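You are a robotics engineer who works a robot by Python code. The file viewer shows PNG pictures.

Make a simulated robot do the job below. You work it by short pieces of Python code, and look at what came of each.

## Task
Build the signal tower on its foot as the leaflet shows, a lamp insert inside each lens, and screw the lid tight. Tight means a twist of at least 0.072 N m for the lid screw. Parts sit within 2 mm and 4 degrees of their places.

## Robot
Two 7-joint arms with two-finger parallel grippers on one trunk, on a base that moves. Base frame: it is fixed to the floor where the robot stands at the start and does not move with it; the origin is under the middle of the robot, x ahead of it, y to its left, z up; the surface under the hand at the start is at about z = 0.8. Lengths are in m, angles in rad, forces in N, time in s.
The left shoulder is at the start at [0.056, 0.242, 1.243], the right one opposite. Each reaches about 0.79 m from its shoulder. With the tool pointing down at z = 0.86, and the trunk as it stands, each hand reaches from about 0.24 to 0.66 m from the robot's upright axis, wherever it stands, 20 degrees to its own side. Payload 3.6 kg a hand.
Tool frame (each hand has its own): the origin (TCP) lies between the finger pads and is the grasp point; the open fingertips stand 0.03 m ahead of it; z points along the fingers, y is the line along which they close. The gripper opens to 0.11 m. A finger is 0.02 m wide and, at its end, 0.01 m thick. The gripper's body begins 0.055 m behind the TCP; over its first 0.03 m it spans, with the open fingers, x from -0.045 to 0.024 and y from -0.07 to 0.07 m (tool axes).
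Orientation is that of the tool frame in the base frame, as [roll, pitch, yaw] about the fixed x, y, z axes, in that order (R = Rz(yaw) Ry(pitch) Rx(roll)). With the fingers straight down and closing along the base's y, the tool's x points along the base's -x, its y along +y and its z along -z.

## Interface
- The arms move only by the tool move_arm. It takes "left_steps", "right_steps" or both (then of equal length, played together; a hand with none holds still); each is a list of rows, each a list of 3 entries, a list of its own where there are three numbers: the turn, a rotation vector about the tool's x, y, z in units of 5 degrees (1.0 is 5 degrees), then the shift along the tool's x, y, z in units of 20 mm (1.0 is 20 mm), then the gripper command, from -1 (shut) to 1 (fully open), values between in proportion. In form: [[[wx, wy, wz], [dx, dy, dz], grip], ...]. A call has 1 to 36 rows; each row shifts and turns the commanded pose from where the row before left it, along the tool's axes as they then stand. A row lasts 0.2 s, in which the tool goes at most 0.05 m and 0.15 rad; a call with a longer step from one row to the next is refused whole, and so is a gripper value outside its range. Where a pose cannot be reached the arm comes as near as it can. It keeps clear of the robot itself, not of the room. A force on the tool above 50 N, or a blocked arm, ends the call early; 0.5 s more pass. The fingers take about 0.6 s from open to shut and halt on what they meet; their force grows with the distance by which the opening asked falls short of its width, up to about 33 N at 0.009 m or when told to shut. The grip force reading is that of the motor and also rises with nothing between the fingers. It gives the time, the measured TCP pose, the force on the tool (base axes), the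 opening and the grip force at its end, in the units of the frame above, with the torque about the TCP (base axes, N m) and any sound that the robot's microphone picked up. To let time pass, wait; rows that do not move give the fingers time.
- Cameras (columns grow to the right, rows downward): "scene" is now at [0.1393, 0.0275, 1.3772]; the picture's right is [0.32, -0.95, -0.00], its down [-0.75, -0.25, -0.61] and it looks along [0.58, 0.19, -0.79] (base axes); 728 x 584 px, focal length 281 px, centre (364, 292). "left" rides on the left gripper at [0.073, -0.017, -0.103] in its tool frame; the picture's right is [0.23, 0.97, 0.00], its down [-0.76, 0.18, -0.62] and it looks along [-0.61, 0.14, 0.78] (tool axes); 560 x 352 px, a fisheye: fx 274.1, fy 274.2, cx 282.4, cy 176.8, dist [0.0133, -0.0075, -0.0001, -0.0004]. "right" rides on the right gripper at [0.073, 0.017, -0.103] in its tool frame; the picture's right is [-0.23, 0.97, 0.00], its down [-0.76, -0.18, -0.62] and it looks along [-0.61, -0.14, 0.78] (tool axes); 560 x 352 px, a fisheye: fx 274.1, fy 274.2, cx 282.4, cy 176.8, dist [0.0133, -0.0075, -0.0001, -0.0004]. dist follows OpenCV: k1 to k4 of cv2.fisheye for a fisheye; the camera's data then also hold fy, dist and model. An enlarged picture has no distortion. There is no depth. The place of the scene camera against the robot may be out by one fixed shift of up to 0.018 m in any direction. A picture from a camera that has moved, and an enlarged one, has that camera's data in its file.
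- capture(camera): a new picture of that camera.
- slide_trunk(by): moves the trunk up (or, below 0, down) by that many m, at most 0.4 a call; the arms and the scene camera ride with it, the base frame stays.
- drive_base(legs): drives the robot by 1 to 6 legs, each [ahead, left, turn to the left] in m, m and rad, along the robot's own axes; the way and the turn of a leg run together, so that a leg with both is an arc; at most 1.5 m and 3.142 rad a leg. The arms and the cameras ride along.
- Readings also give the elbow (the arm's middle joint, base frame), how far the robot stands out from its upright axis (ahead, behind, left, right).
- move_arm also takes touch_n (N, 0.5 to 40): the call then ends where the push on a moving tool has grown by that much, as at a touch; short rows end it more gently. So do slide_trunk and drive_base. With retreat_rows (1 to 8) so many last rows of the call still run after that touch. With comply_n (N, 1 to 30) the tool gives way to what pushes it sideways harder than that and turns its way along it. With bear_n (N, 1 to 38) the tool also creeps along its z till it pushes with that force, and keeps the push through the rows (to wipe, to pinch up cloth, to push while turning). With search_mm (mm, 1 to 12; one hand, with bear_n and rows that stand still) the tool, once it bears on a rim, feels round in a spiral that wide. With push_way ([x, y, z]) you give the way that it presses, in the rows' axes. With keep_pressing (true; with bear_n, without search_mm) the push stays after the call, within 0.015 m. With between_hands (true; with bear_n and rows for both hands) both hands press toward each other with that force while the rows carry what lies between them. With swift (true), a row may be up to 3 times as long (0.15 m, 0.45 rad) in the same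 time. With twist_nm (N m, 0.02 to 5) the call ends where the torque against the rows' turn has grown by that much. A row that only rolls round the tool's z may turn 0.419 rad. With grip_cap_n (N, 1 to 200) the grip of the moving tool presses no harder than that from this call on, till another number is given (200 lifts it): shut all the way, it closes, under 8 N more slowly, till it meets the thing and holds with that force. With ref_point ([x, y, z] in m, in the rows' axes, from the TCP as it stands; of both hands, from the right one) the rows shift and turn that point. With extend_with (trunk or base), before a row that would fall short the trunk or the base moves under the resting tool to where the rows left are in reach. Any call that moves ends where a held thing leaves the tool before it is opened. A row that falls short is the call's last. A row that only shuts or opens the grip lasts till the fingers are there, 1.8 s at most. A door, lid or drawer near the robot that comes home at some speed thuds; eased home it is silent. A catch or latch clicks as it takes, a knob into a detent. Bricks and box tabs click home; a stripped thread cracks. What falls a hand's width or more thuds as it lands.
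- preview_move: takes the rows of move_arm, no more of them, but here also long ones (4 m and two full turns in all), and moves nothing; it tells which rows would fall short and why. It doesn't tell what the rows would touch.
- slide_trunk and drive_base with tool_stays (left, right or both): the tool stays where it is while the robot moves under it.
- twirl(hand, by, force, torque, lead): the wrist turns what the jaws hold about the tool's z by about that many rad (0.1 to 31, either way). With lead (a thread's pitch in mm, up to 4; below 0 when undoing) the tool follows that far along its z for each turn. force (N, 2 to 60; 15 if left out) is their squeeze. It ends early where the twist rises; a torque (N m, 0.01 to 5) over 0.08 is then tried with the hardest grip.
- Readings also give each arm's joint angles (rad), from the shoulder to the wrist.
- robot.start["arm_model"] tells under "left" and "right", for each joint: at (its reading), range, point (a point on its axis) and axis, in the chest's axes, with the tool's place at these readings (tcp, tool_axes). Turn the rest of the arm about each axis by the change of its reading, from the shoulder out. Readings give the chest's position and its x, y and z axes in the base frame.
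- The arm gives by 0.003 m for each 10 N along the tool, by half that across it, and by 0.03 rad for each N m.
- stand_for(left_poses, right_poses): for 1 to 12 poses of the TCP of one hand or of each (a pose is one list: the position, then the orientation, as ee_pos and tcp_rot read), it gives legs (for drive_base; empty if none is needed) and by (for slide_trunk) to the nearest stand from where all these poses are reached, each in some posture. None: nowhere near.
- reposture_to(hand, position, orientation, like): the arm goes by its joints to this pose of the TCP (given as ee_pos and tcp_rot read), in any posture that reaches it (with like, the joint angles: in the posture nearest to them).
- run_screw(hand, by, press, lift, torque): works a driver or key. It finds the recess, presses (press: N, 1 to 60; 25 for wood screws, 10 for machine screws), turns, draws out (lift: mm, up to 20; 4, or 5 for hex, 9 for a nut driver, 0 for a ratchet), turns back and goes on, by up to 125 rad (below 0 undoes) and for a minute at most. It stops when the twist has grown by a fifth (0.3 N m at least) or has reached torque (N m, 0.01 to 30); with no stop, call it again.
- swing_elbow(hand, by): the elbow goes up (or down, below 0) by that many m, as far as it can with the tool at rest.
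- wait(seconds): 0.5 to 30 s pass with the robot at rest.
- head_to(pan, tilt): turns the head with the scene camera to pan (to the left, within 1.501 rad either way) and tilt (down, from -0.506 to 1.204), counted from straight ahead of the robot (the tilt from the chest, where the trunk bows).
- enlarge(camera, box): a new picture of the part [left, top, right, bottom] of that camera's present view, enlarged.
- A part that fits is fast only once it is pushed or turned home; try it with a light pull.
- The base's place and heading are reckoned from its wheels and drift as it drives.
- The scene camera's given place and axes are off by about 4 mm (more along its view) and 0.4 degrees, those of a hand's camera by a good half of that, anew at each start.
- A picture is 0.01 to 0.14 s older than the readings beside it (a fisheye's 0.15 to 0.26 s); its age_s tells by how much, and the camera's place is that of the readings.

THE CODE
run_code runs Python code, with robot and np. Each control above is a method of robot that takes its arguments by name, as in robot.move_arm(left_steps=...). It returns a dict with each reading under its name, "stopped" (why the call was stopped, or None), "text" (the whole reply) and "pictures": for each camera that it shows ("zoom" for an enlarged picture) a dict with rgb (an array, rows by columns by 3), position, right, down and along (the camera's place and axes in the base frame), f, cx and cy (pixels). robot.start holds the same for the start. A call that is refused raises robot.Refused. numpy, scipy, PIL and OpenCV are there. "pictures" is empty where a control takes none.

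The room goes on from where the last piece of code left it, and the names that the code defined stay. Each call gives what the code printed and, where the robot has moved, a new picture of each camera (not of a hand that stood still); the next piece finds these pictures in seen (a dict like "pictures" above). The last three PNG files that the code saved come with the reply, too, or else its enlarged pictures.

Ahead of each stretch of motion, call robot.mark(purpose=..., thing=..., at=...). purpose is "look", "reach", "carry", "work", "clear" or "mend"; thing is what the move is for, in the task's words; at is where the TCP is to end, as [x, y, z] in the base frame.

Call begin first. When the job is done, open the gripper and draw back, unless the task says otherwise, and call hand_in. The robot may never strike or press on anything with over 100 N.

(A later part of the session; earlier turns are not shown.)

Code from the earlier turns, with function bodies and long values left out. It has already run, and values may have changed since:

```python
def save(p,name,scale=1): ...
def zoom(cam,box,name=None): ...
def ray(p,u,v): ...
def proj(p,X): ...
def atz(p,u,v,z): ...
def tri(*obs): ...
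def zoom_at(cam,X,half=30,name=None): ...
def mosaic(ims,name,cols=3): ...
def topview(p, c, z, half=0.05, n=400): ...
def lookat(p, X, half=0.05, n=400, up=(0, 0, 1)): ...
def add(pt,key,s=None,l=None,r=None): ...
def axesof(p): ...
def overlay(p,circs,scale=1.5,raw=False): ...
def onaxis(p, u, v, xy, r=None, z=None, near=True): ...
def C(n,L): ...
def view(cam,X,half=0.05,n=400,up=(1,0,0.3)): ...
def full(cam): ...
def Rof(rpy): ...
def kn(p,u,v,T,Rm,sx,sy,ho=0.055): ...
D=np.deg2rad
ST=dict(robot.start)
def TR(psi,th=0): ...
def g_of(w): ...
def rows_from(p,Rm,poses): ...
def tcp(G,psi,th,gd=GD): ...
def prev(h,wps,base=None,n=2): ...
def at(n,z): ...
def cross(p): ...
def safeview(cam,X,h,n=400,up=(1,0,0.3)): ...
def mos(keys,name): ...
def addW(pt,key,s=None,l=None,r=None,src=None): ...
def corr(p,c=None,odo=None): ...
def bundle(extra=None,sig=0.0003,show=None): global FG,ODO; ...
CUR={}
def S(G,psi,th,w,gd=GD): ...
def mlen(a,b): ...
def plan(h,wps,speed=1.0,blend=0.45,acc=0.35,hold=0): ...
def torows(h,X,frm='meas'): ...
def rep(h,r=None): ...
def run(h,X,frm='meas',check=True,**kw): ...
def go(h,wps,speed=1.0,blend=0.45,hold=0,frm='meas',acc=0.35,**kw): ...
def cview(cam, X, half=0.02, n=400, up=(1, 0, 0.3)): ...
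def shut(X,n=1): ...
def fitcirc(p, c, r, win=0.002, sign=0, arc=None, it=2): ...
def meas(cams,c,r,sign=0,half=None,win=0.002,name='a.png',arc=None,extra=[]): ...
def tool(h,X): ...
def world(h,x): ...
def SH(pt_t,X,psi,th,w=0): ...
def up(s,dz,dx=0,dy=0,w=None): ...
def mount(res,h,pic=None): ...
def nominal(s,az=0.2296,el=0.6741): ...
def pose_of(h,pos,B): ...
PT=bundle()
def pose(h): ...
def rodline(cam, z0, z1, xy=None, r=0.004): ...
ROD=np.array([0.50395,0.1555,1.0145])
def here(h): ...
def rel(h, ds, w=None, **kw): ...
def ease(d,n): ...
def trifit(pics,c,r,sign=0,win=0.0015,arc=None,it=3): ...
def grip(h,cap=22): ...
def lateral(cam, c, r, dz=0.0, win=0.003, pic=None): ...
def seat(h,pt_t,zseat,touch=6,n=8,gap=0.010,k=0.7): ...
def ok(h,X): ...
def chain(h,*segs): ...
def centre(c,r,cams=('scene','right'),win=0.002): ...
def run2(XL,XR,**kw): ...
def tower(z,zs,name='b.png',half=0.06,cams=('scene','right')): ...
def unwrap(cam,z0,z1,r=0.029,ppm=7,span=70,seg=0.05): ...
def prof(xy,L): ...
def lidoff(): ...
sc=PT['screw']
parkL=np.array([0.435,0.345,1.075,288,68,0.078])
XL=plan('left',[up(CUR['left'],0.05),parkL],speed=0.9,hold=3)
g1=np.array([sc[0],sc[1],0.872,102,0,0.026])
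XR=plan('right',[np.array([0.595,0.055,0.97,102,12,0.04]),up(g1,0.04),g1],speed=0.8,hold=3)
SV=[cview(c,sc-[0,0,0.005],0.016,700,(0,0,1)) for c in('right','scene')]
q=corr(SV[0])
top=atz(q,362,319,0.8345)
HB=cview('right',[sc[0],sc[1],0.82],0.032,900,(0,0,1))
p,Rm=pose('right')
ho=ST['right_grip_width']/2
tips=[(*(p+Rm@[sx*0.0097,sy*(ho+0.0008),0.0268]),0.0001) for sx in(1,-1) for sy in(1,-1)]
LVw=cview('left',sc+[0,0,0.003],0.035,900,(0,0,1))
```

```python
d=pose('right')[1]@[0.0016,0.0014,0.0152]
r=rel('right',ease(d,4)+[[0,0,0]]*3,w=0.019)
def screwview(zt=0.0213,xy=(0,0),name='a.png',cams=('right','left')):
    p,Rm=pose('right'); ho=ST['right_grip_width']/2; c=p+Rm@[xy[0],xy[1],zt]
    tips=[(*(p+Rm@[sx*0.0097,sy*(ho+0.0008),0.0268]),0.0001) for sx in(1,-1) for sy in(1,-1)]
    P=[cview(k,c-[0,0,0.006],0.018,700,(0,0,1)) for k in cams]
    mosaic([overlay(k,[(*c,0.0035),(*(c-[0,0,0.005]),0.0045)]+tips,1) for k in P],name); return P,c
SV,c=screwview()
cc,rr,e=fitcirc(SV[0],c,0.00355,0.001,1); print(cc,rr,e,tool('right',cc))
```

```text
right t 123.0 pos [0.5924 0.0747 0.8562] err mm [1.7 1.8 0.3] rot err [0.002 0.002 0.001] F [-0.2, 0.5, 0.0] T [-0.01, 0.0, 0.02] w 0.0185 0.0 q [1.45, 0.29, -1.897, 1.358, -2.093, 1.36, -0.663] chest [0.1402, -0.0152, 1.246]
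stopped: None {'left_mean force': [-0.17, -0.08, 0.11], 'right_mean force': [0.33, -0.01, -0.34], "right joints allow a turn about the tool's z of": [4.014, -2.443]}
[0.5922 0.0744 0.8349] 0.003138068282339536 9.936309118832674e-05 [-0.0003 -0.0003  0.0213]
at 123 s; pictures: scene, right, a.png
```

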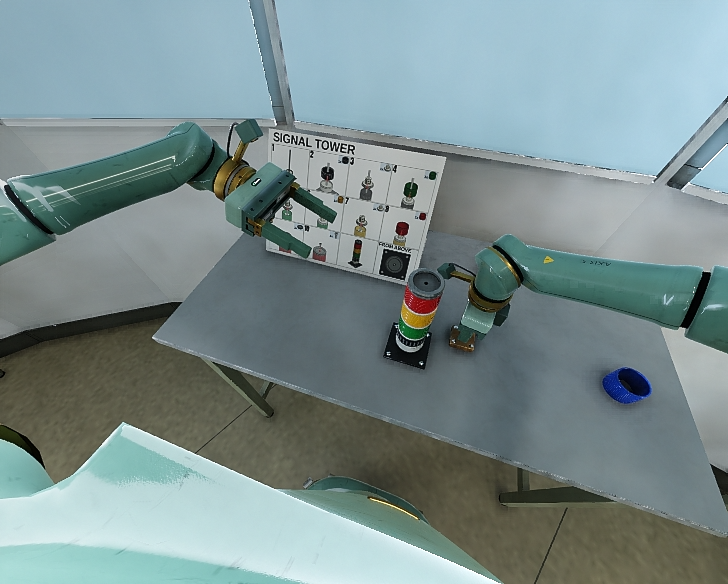

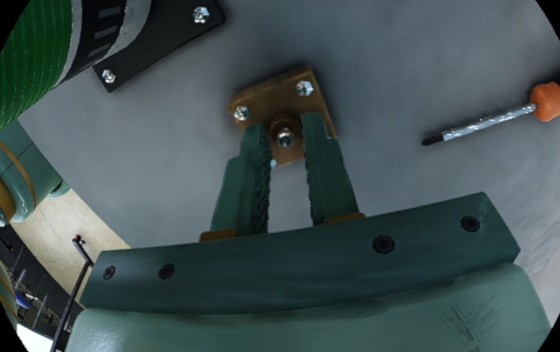

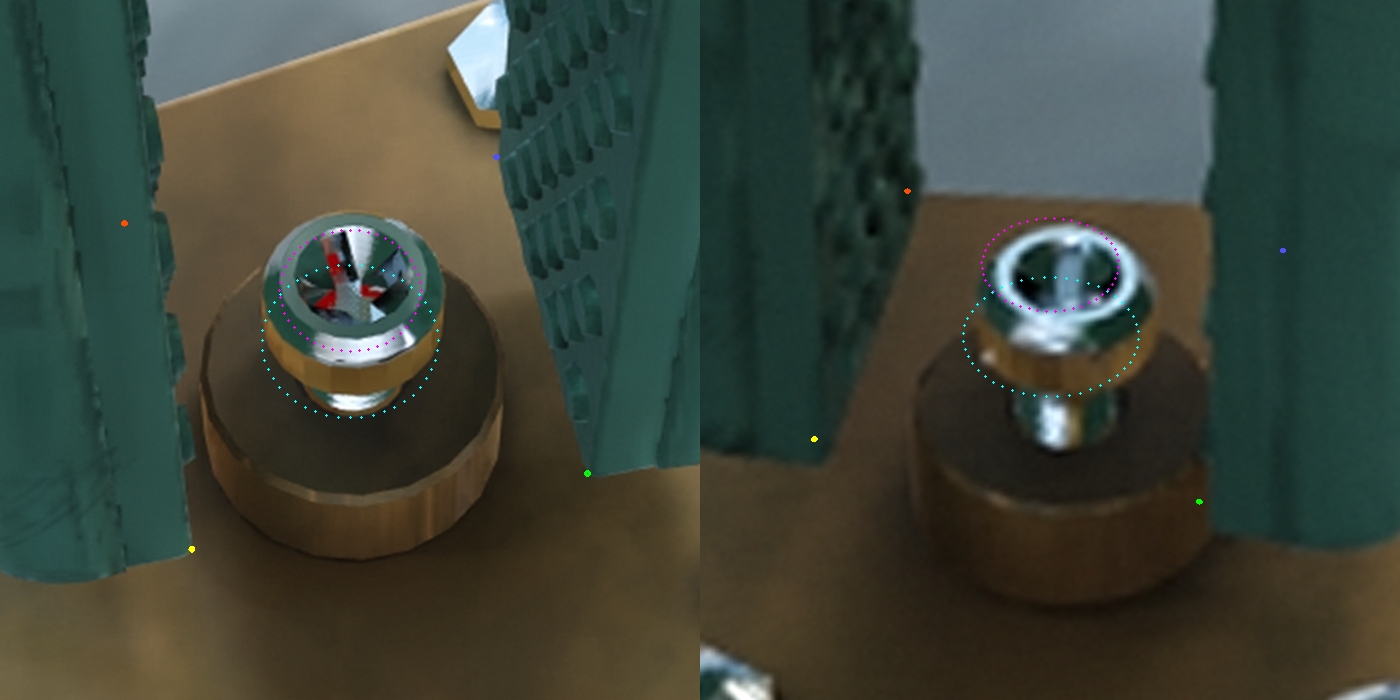

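```python
r=rel('right',[[0,0,0.0015],[0,0,0],[0,0,0],[0,0,0]],w=[0.0155,0.0155,0,0],grip_cap_n=25)
SV,c=screwview()
```

```text
right t 124.2 pos [0.5913 0.0748 0.858 ] err mm [-1.1  0.1  0.4] rot err [-0.003  0.003  0.   ] F [0.0, 0.5, 1.7] T [-0.01, -0.02, 0.02] w 0.0078 24.8 q [1.456, 0.291, -1.897, 1.363, -2.091, 1.363, -0.663] chest [0.1402, -0.0152, 1.246]
stopped: None {'left_mean force': [0.07, -0.02, -0.13], 'right_mean force': [0.12, -0.16, 0.73], "right joints allow a turn about the tool's z of": [4.014, -2.443]}
at 124 s; pictures: scene, right, a.png
```

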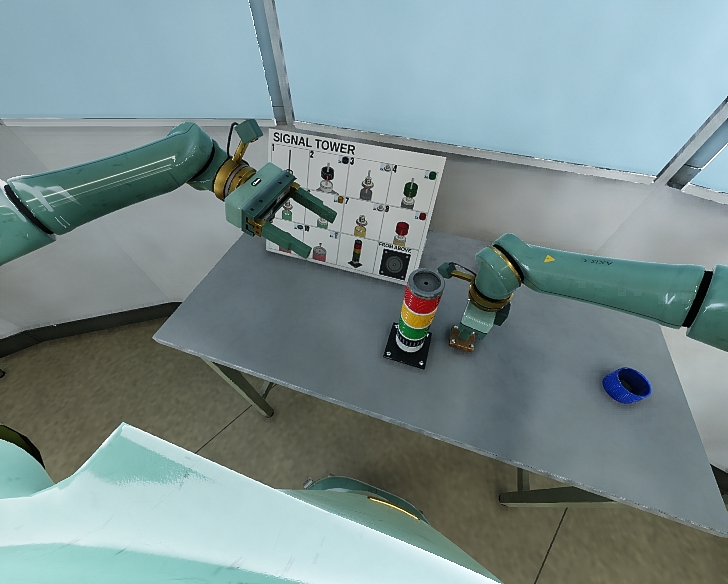

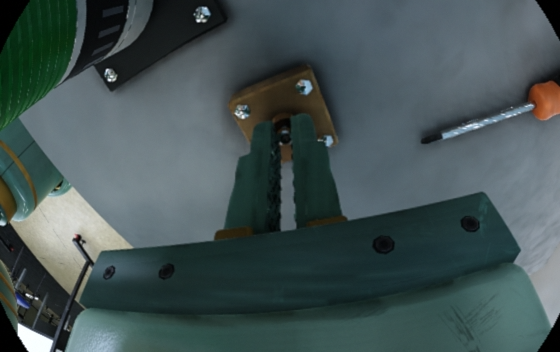

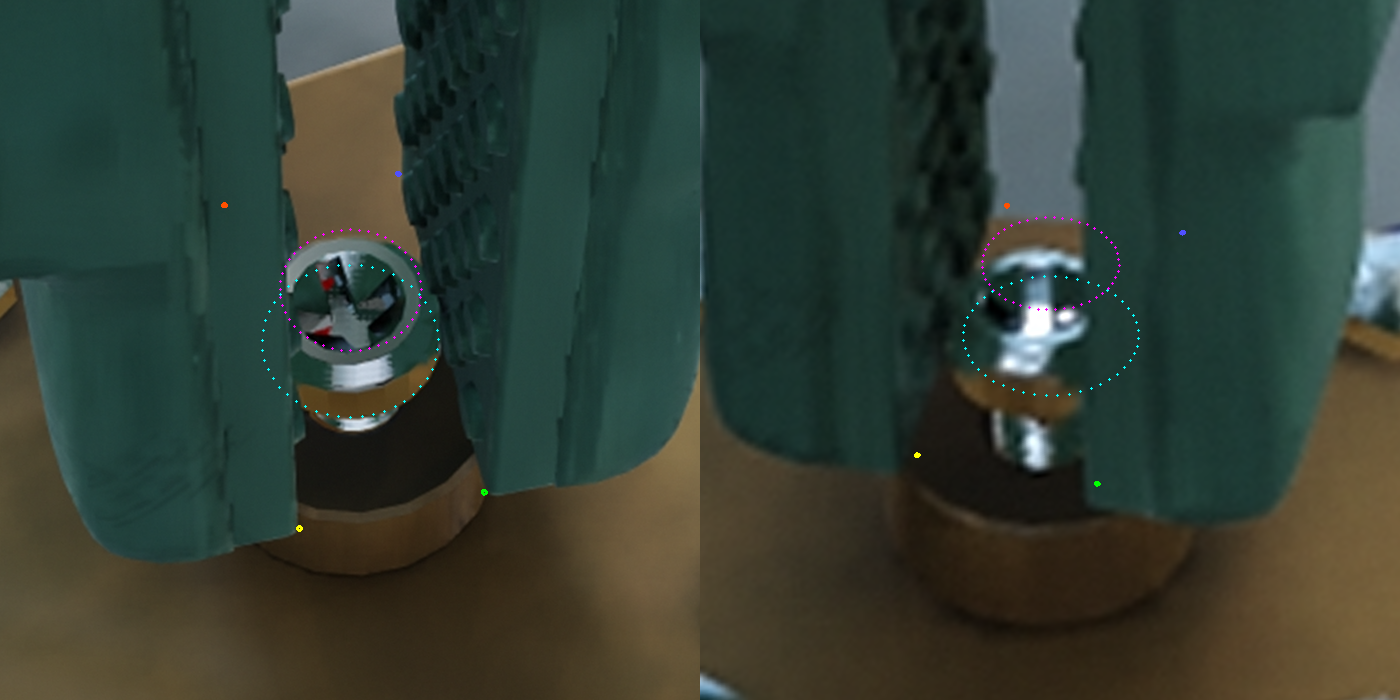

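```python
robot.mark(purpose='carry',thing='lid screw',at=[float(ROD[0]),float(ROD[1]),1.052])
r=rel('right',[[0,0,0.002],[0,0,0.003]]+[[0,0,0.005]]*4,touch_n=5)
p,Rm=pose('right'); c=p+Rm@[0,0,0.0217]
P=[cview(k,c-[0,0,0.009],0.018,700,(0,0,1)) for k in('right','left')]
mosaic([overlay(k,[(*c,0.0035),(*(c-[0,0,0.0045]),0.0045),(*(c-[0,0,0.0145]),0.0025),(*(c-[0,0,0.0165]),0.0025)],1) for k in P],'a.png')
```

```text
right t 125.9 pos [0.5928 0.0741 0.8841] err mm [ 1.6 -0.7  1.1] rot err [-0.     0.004  0.001] F [1.0, -0.4, -0.3] T [-0.01, -0.03, 0.0] w 0.0078 24.6 q [1.506, 0.311, -1.888, 1.408, -2.073, 1.403, -0.667] chest [0.1402, -0.0153, 1.246]
stopped: None {"right joints allow a turn about the tool's z of": [4.014, -2.443]}
at 126 s; pictures: scene, right, a.png
```

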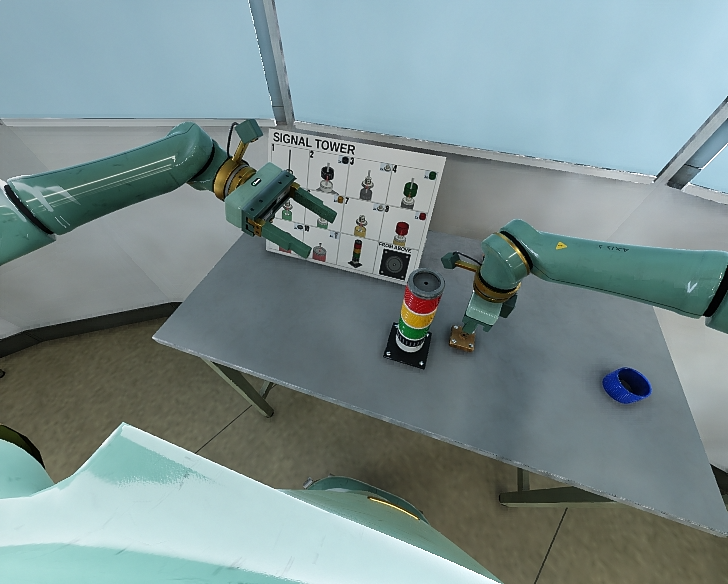

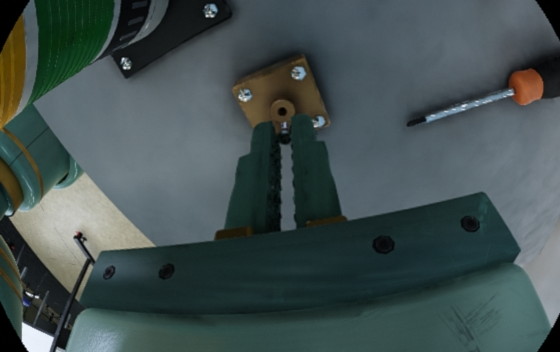

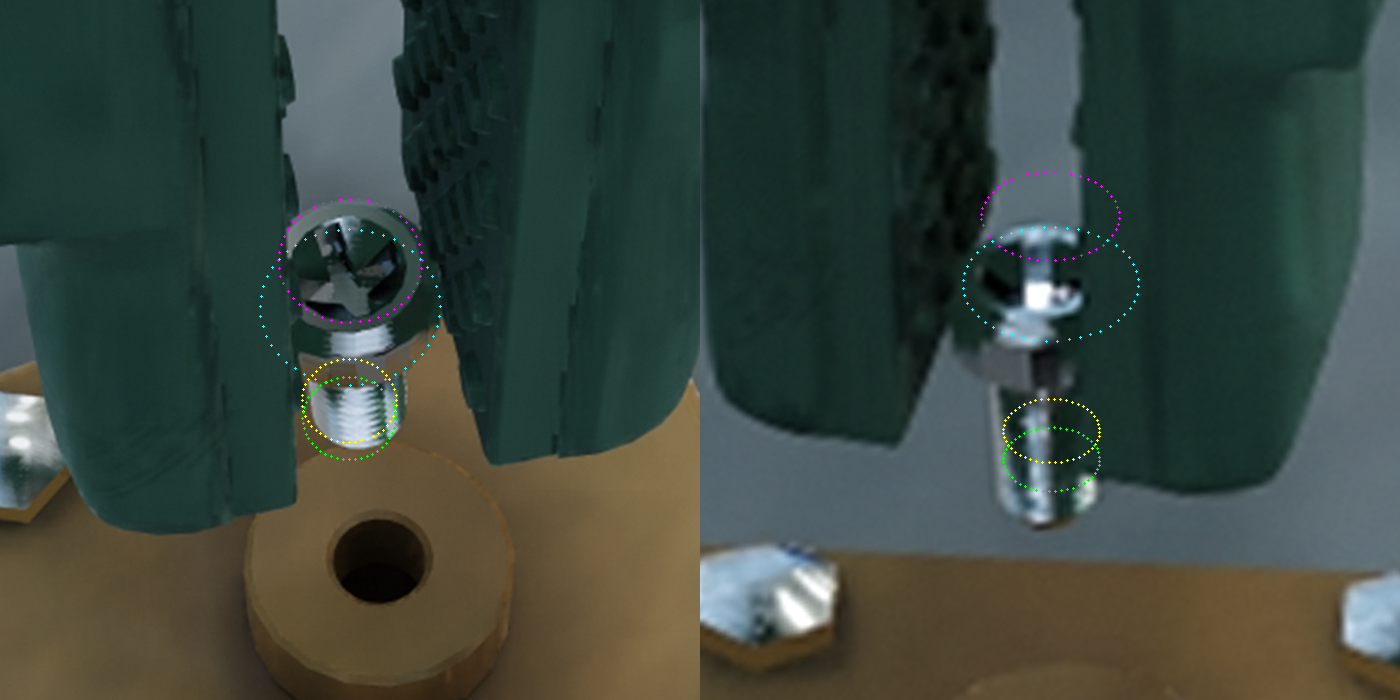

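```python
hov=np.array([ROD[0],ROD[1],1.063,198,0,0])
w1=up(CUR['right'],0.11); w2=np.array([0.575,0.09,1.092,135,0,0]); w3=up(hov,0.027); w3[3]=195
r=go('right',[w1,w2,w3,hov],hold=3)
def tipview(name='a.png',cams=('right','scene','left'),half=0.02,z=1.024):
    p,Rm=pose('right'); c=p+Rm@[0,0,0.0217]
    P=[cview(k,[ROD[0],ROD[1],z],half,660,(0,0,1)) for k in cams]
    mosaic([overlay(k,[(*c,0.0035),(*(c-[0,0,0.0155]),0.0022),(*ROD[:2],1.0183,0.003)],1) for k in P],name); return P
P=tipview()
```

```text
right t 130.1 pos [0.5011 0.1559 1.0599] err mm [-2.8  0.4 -3.1] rot err [-0.002 -0.    -0.005] F [0.0, 0.0, -0.3] T [-0.04, -0.02, 0.01] w 0.0078 24.9 q [1.916, 0.098, -1.845, 1.569, -1.791, 1.59, -2.145] chest [0.1402, -0.0152, 1.246]
stopped: None {'left_mean force': [-0.01, -0.33, -0.26], 'right_mean force': [0.18, 0.21, -0.3], "right joints allow a turn about the tool's z of": [5.585, -0.873]}
at 130 s; pictures: scene, right, a.png
```

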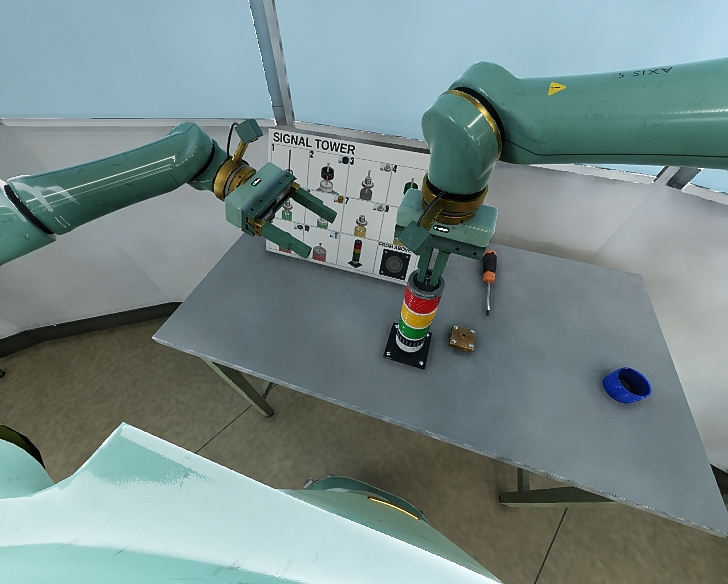

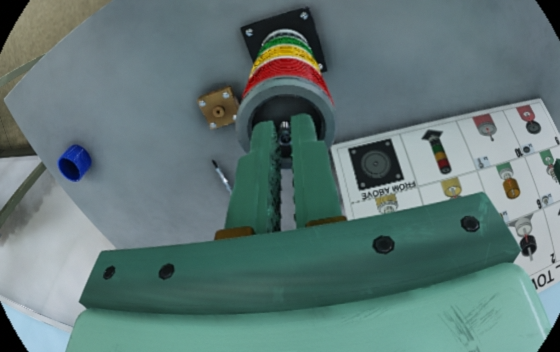

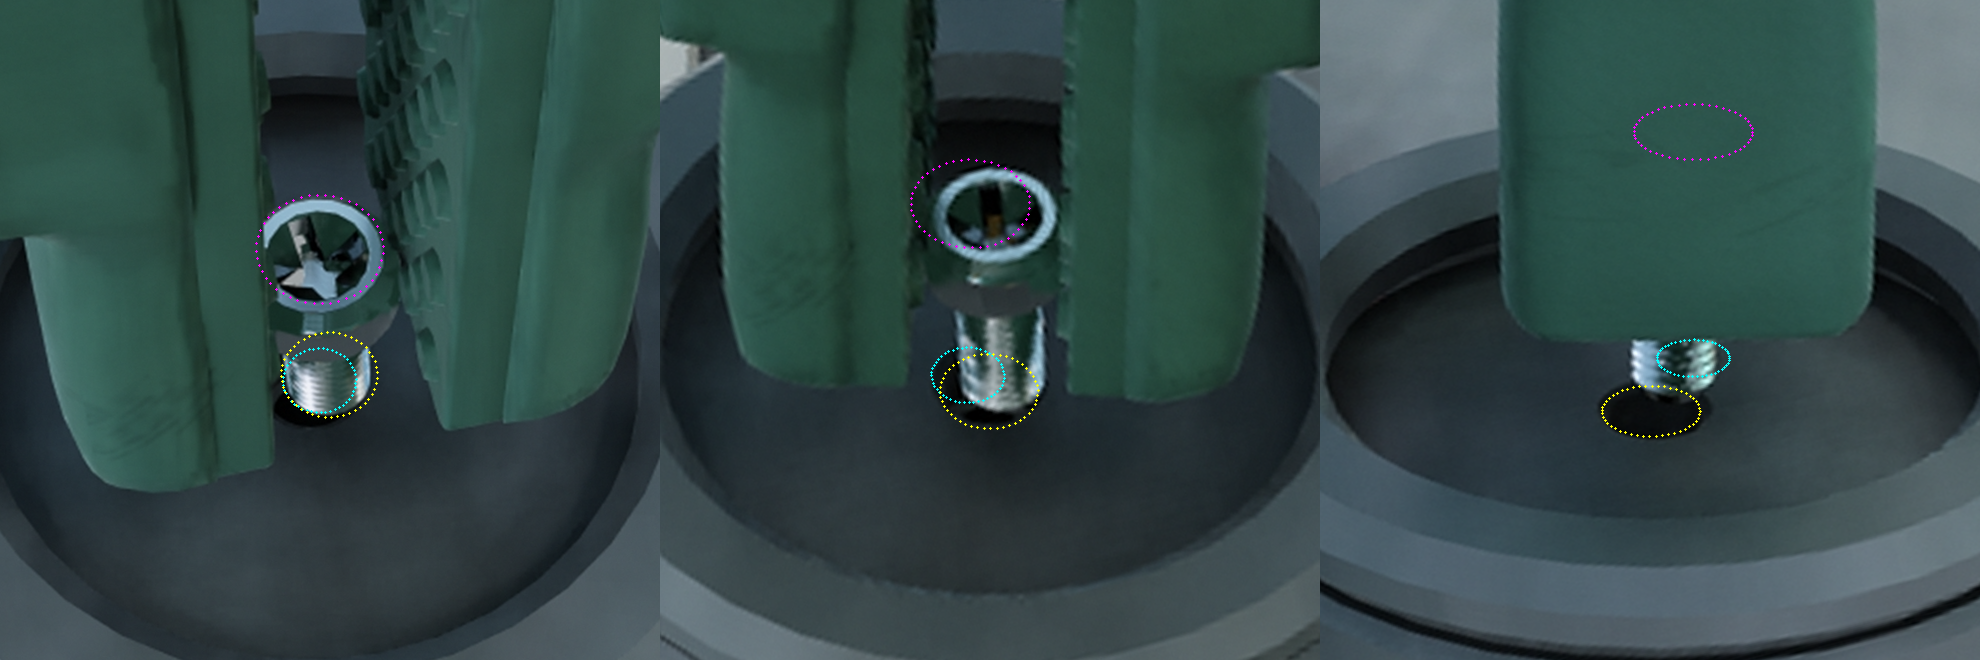

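```python
r=rel('right',[[0.0006,0.0009,0],[0,0,-0.0005]]+[[0,0,-0.001]]*12,touch_n=3)
P=tipview(z=1.022)
```

```text
right t 133.6 pos [0.503  0.1574 1.0506] err mm [1.3 0.6 3.2] rot err [-0.002 -0.002 -0.005] F [1.3, 1.3, 1.9] T [0.07, -0.03, 0.03] w 0.0078 24.9 q [1.901, 0.094, -1.854, 1.56, -1.801, 1.574, -2.142] chest [0.1402, -0.0151, 1.246]
stopped: stopped in row 14 (right hand): the force on the tool changed by as much as was asked; the commanded pose now lies on the row's line, as far along as the tool got {"right joints allow a turn about the tool's z of": [5.585, -0.873], 'stopped in row 14 (right hand)': "the force on the tool changed by as much as was asked; the commanded pose now lies on the row's line, as far along as the tool got"}
at 134 s; pictures: scene, right, a.png
```

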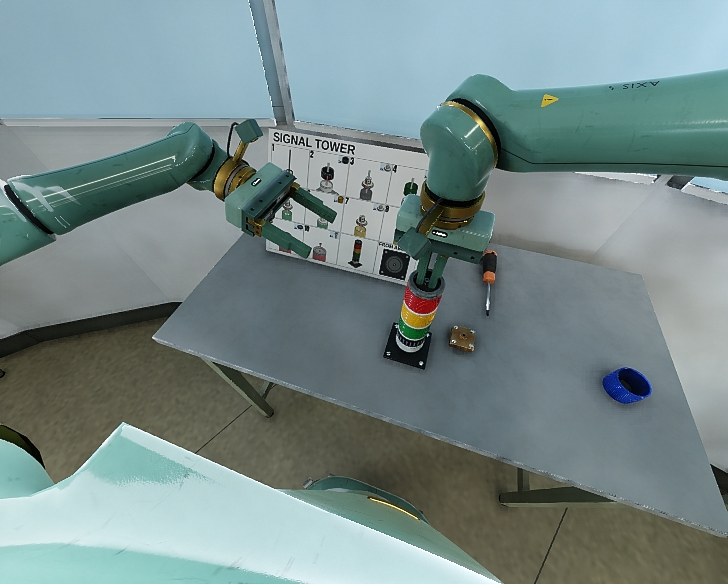

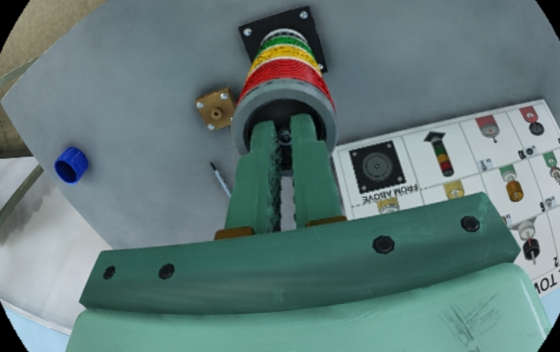

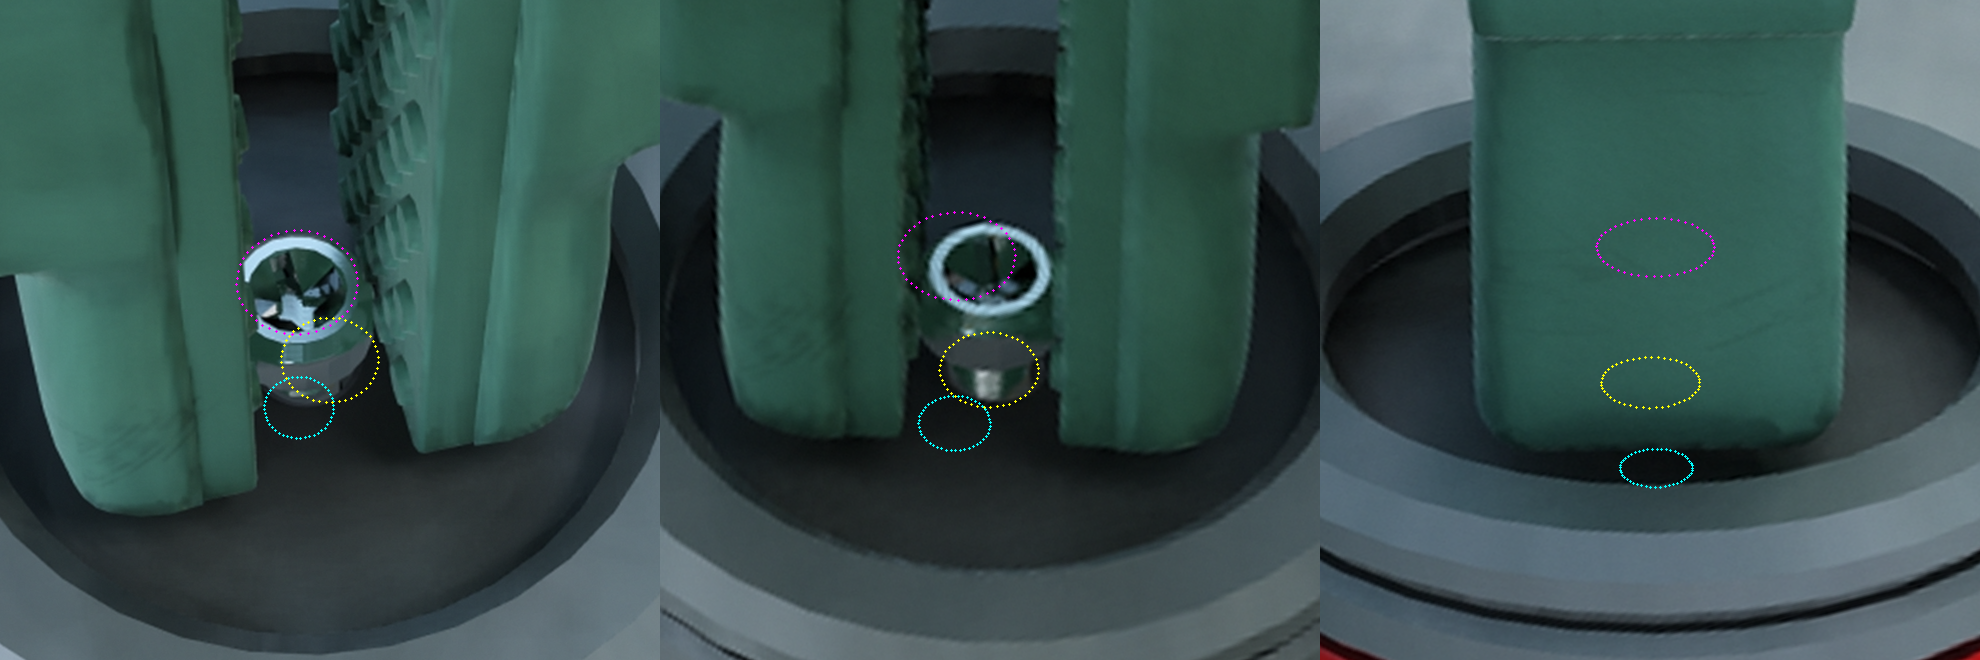

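```python
def roll(h,ang,n,w,dz=0.0,pre=[],post=[],**kw):
    rows=pre+[[[0,0,float(ang/n/D(5))],[0,0,float(dz/n/0.02)],g_of(w)] for _ in range(n)]+post
    r=robot.move_arm(**{h+'_steps':rows},**kw); ST.update(r)
    p,Rm=pose(h); CUR[h][:3]=p; CUR[h][3]=np.rad2deg(np.arctan2(Rm[1,0],Rm[0,0])); CUR[h][5]=(rows[-1][2]+1)*0.055; rep(h,r); return r
def still(w,n=1,d=(0,0,0)): return [[[0,0,0],[float(x/0.02) for x in d],g_of(w)] for _ in range(n)]
robot.mark(purpose='work',thing='lid screw',at=[float(ROD[0]),float(ROD[1]),1.047])
r=roll('right',4.8,13,0,bear_n=3,twist_nm=0.1,post=still(0,2))
P=tipview(z=1.022,half=0.026)
```

```text
right t 136.7 pos [0.5041 0.1566 1.0504] err mm [0. 0. 0.] rot err [-0.003 -0.008  0.   ] F [3.4, -1.1, 4.7] T [-0.02, -0.01, 0.03] w 0.0077 24.5 q [1.607, 0.124, -1.504, 1.562, -2.304, 2.0, 2.494] chest [0.1403, -0.0156, 1.2461]
stopped: None {'left_mean force': [-0.02, -0.34, -0.1], 'right_mean force': [1.77, -1.24, 2.17], "right joints allow a turn about the tool's z of": [0.873, -5.585]}
at 137 s; pictures: scene, right, a.png
```

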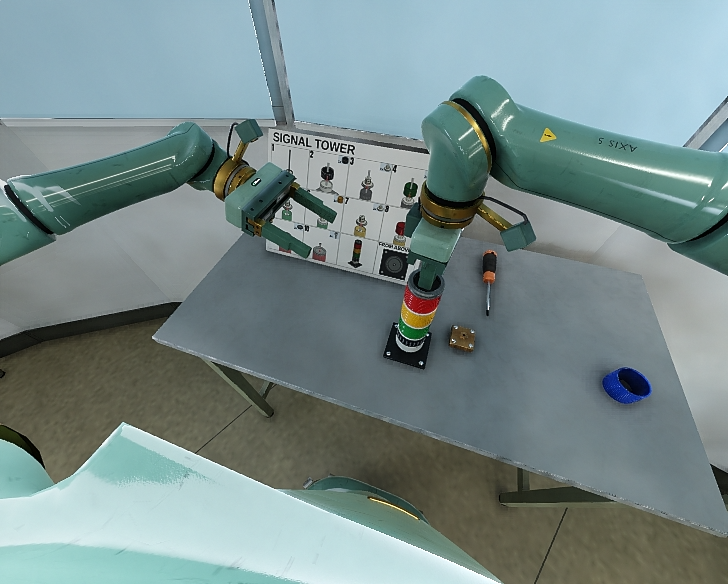

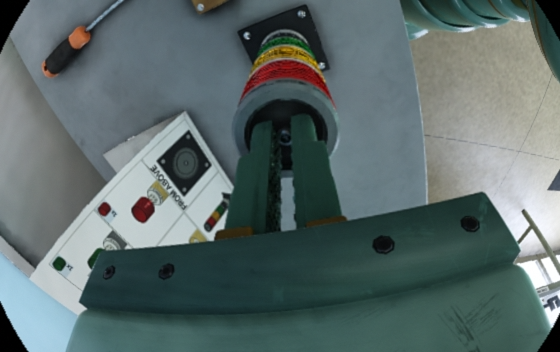

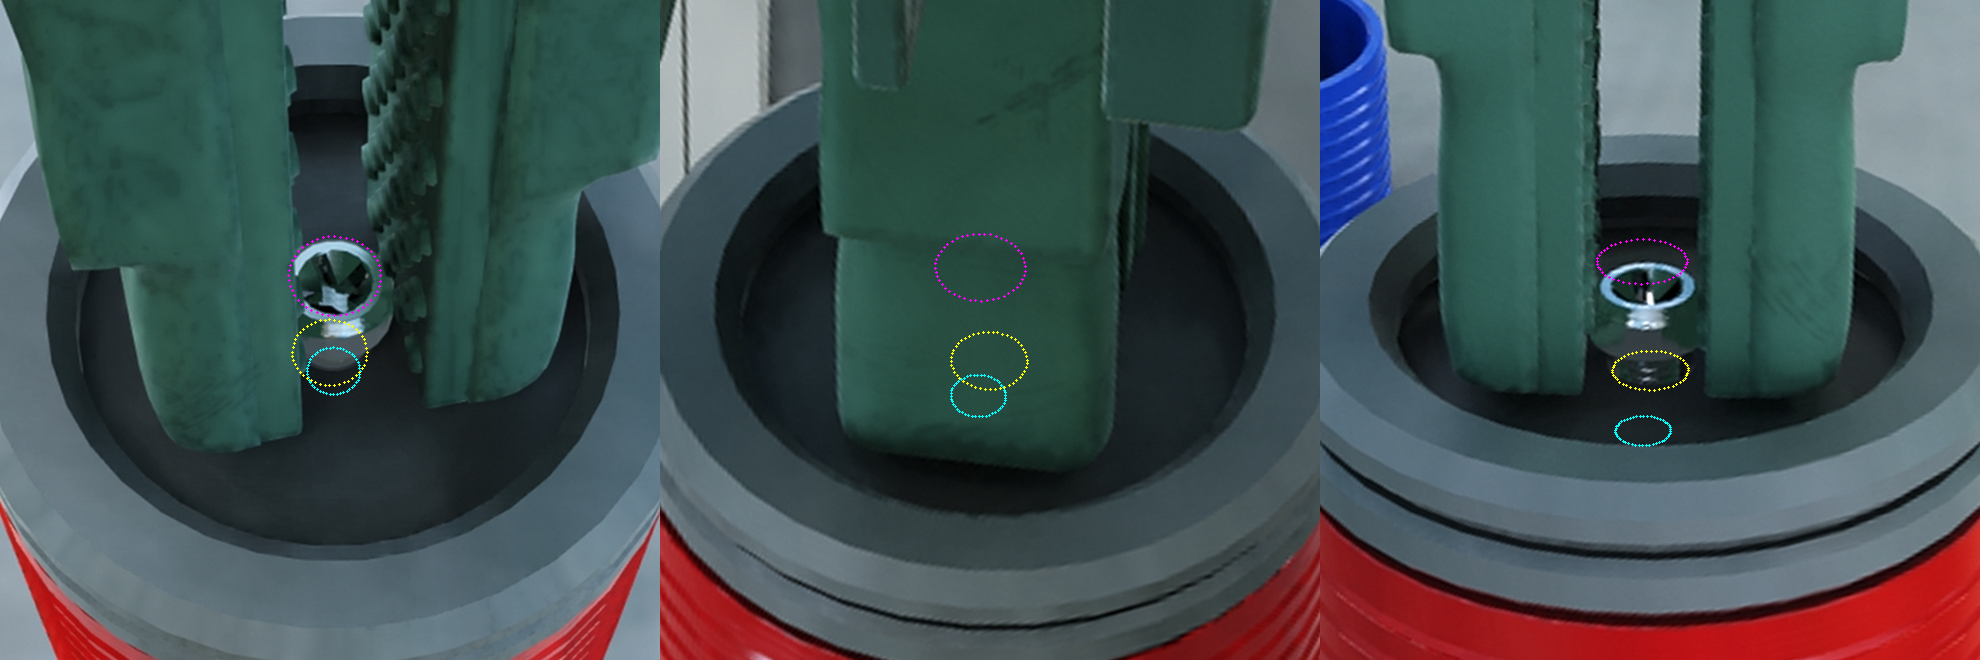

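```python
def headz(cam='scene',z=1.026):
    p=cview(cam,[ROD[0],ROD[1],z],0.012,400,(0,0,1)); return p
def back(ang,dworld,w=0.013,n=13):
    d=pose('right')[1].T@np.array(dworld)
    return roll('right',-ang,n,w,pre=still(0,1,d)+still(w,1),post=still(w,2))
r=back(4.8,[0.0005,-0.0003,0.001])
P=tipview(z=1.022,half=0.026)
```

```text
right t 140.4 pos [0.5036 0.1575 1.0496] err mm [0. 0. 0.] rot err [ 0.003 -0.003  0.   ] F [-0.6, -0.3, -0.3] T [0.01, 0.01, -0.05] w 0.0129 0.0 q [1.92, 0.089, -1.885, 1.564, -1.763, 1.531, -2.135] chest [0.139, -0.0149, 1.2456]
stopped: None {'left_mean force': [-0.15, -0.35, 0.12], 'right_mean force': [0.0, -0.12, 0.15], "right joints allow a turn about the tool's z of": [5.585, -0.873]}
at 140 s; pictures: scene, right, a.png
```

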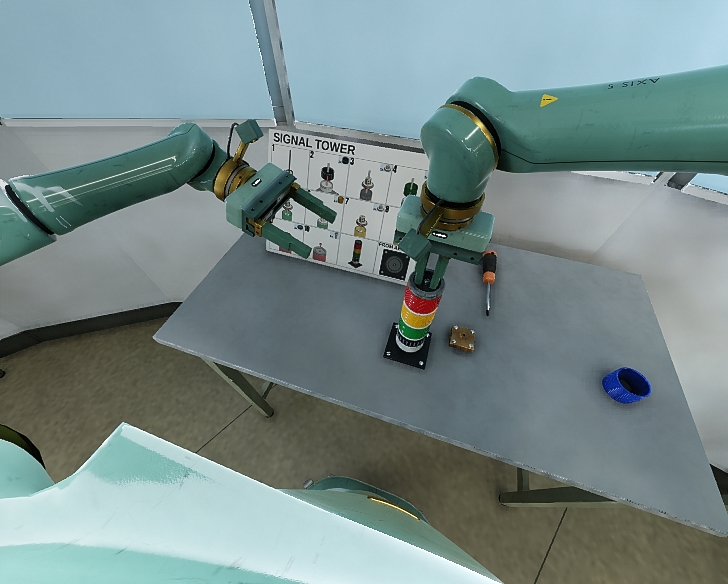

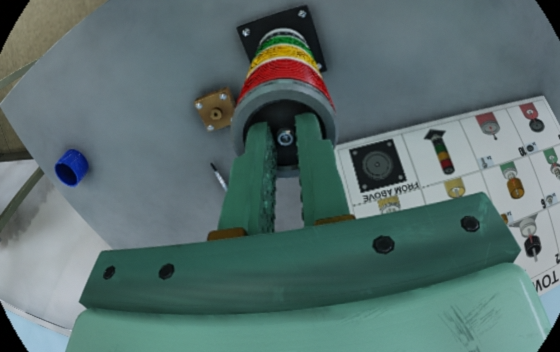

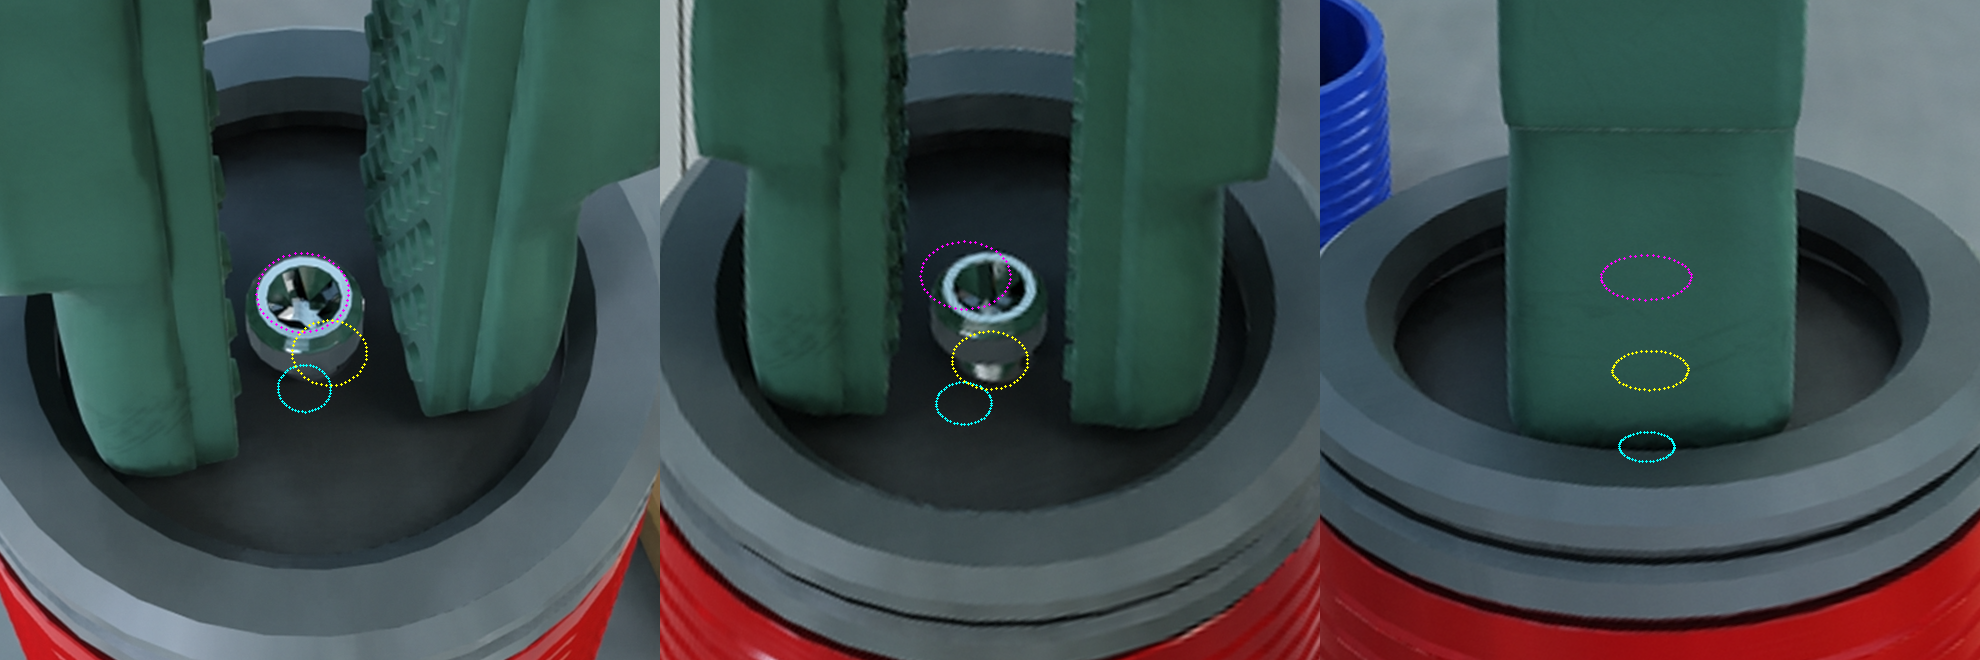

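```python
def stroke(ang=4.9,n=12,tw=0.08,cap=20):
    return roll('right',ang,n,0,dz=0.0008*ang/2/np.pi,pre=still(0,1),twist_nm=tw,grip_cap_n=cap)
def head():
    p=cview('scene',[ROD[0],ROD[1],1.025],0.012,400,(0,0,1)); return overlay(p,[(*ROD[:2],1.025,0.0035)],1)
HS=[head()]
for k in range(3):
    r=stroke()
    if r['stopped'] or np.linalg.norm(ST['right_wrist_force'])>8: break
    r=back(4.9,[0,0,0.0002],n=12); HS.append(head())
    if r['stopped'] or np.linalg.norm(r['right_mean force'])>2: break
P=tipview(z=1.022,half=0.026); mosaic(HS,'b.png',4)
```

```text
right t 144.3 pos [0.5042 0.1562 1.0505] err mm [0. 0. 0.] rot err [ 0.002 -0.004 -0.   ] F [0.5, -0.2, 4.0] T [0.0, -0.05, -0.04] w 0.008 19.7 q [1.609, 0.131, -1.51, 1.567, -2.292, 1.983, 2.597] chest [0.139, -0.0149, 1.2455]
stopped: None {"right joints allow a turn about the tool's z of": [0.698, -5.76]}
right t 148.1 pos [0.5021 0.1566 1.0493] err mm [0. 0. 0.] rot err [ 0.002 -0.003  0.   ] F [-0.5, 0.8, -0.5] T [0.02, 0.01, 0.01] w 0.0132 0.1 q [1.93, 0.084, -1.901, 1.567, -1.744, 1.513, -2.122] chest [0.1391, -0.0149, 1.2452]
stopped: None {'left_mean force': [0.1, 0.18, -0.07], 'right_mean force': [0.26, -0.07, 0.0], "right joints allow a turn about the tool's z of": [5.585, -0.873]}
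right t 151.4 pos [0.5041 0.1562 1.0487] err mm [0. 0. 0.] rot err [-0.006 -0.009  0.   ] F [1.7, -0.6, 1.4] T [-0.07, -0.04, 0.05] w 0.008 21.7 q [1.613, 0.126, -1.517, 1.564, -2.293, 1.986, 2.604] chest [0.1399, -0.0154, 1.2442]
stopped: None {"right joints allow a turn about the tool's z of": [0.698, -5.76]}
right t 154.8 pos [0.5032 0.1558 1.0486] err mm [0. 0. 0.] rot err [ 0.001 -0.002  0.   ] F [0.3, 2.0, 1.4] T [0.04, -0.02, 0.04] w 0.0132 0.1 q [1.929, 0.087, -1.897, 1.567, -1.749, 1.518, -2.129] chest [0.1398, -0.015, 1.2439]
stopped: None {'left_mean force': [-0.26, -0.02, -0.07], 'right_mean force': [0.21, 0.52, 1.71], "right joints allow a turn about the tool's z of": [5.585, -0.873]}
right t 157.0 pos [0.5042 0.1577 1.0476] err mm [0. 0. 0.] rot err [ 0.002 -0.    -0.   ] F [0.3, 1.3, 0.5] T [0.05, -0.01, -0.01] w 0.008 21.6 q [1.857, 0.103, -1.815, 1.559, -1.861, 1.614, -0.6] chest [0.1393, -0.0145, 1.2464]
stopped: stopped in row 7 (right hand): the torque grew by the amount asked; the commanded pose is now the measured one {"right joints allow a turn about the tool's z of": [4.014, -2.443], 'stopped in row 7 (right hand)': 'the torque grew by the amount asked; the commanded pose is now the measured one'}
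at 157 s; pictures: scene, right, a.png, b.png
```

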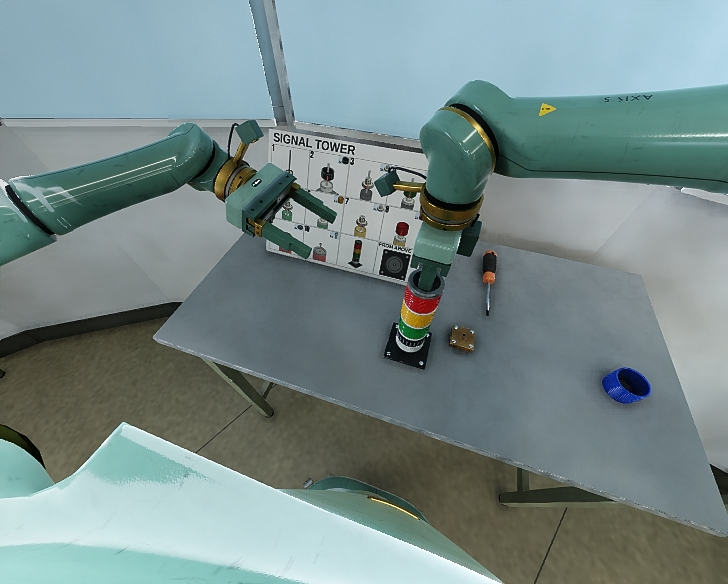

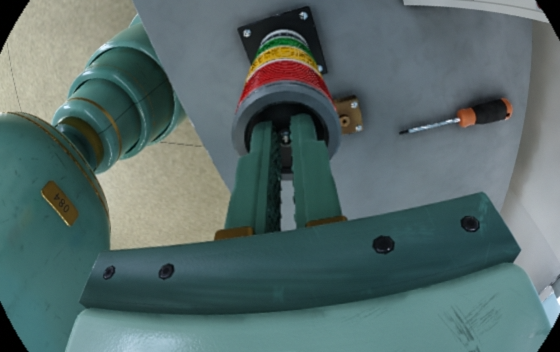

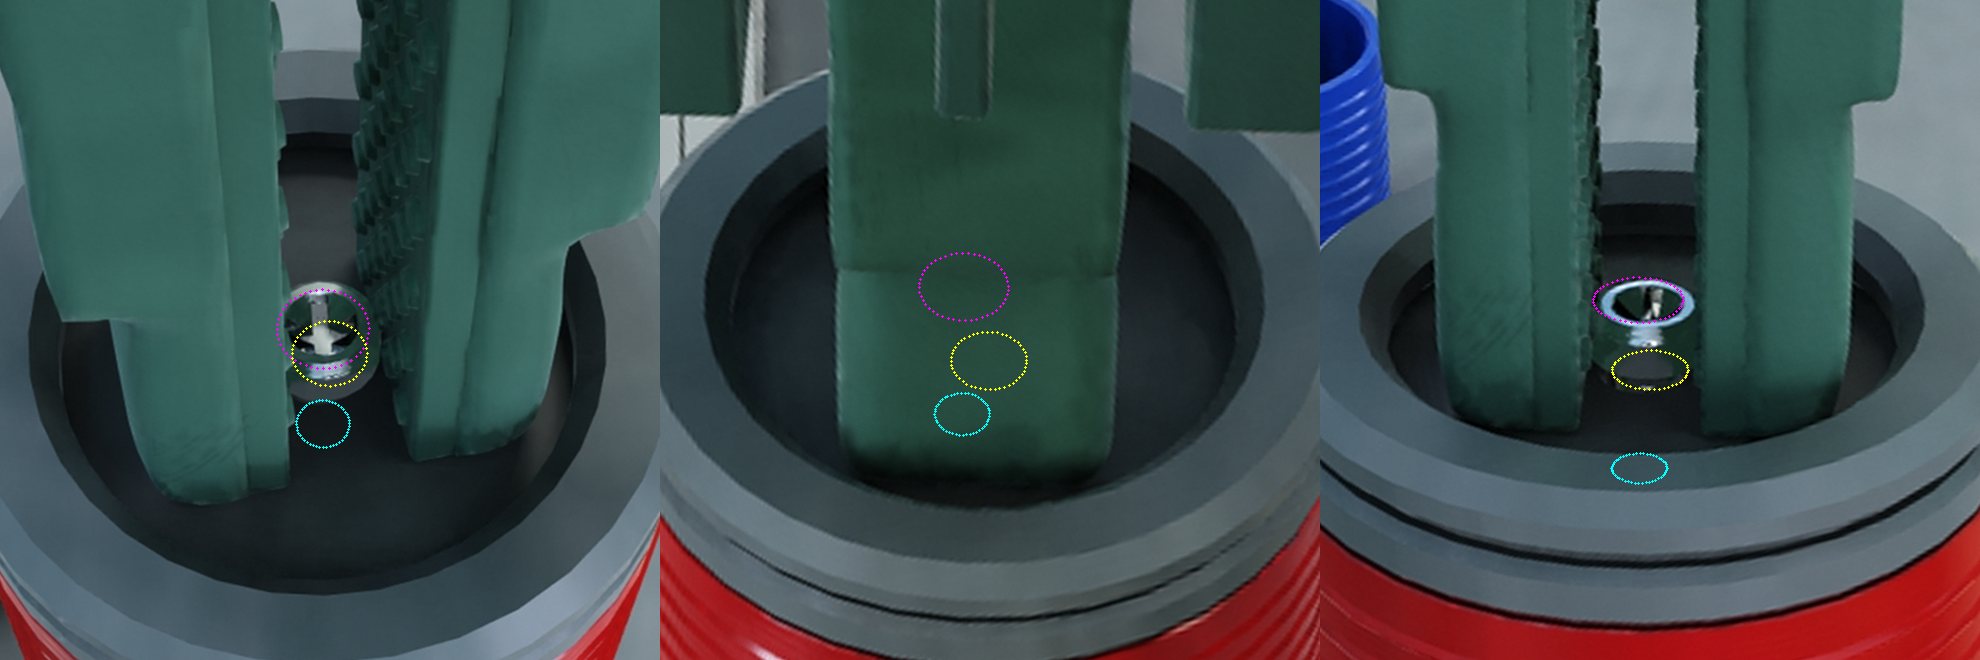

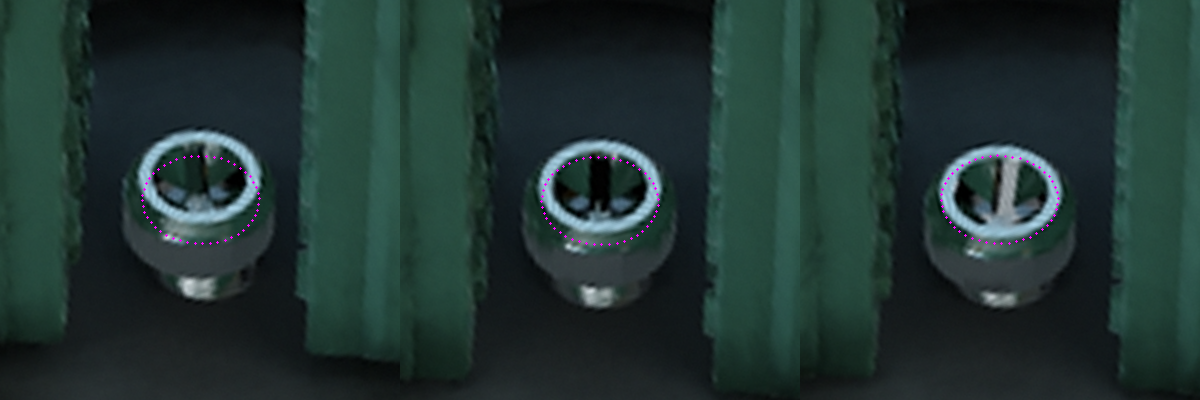

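```python
ang=D((198-CUR['right'][3])%360); print(ang)
r=back(ang,[0,0,0],n=5) if False else None
dd=pose('right')[1].T@np.array([0,0,0.002])
r=roll('right',-ang,5,0.013,dz=-0.002,pre=still(0.013,1),post=still(0.013,2))
P=tipview(z=1.022,half=0.026); HS.append(head()); mosaic(HS,'b.png',4)
```

```text
1.5538206730028732
right t 159.2 pos [0.5024 0.1556 1.0493] err mm [0. 0. 0.] rot err [-0.     0.002 -0.   ] F [0.6, 0.2, 0.1] T [0.0, 0.0, -0.01] w 0.0132 0.1 q [1.929, 0.087, -1.897, 1.562, -1.745, 1.52, -2.136] chest [0.1391, -0.0148, 1.2464]
stopped: None {'left_mean force': [0.07, 0.07, -0.04], 'right_mean force': [0.05, -0.1, 0.08], "right joints allow a turn about the tool's z of": [5.585, -0.873]}
at 159 s; pictures: scene, right, a.png, b.png
```

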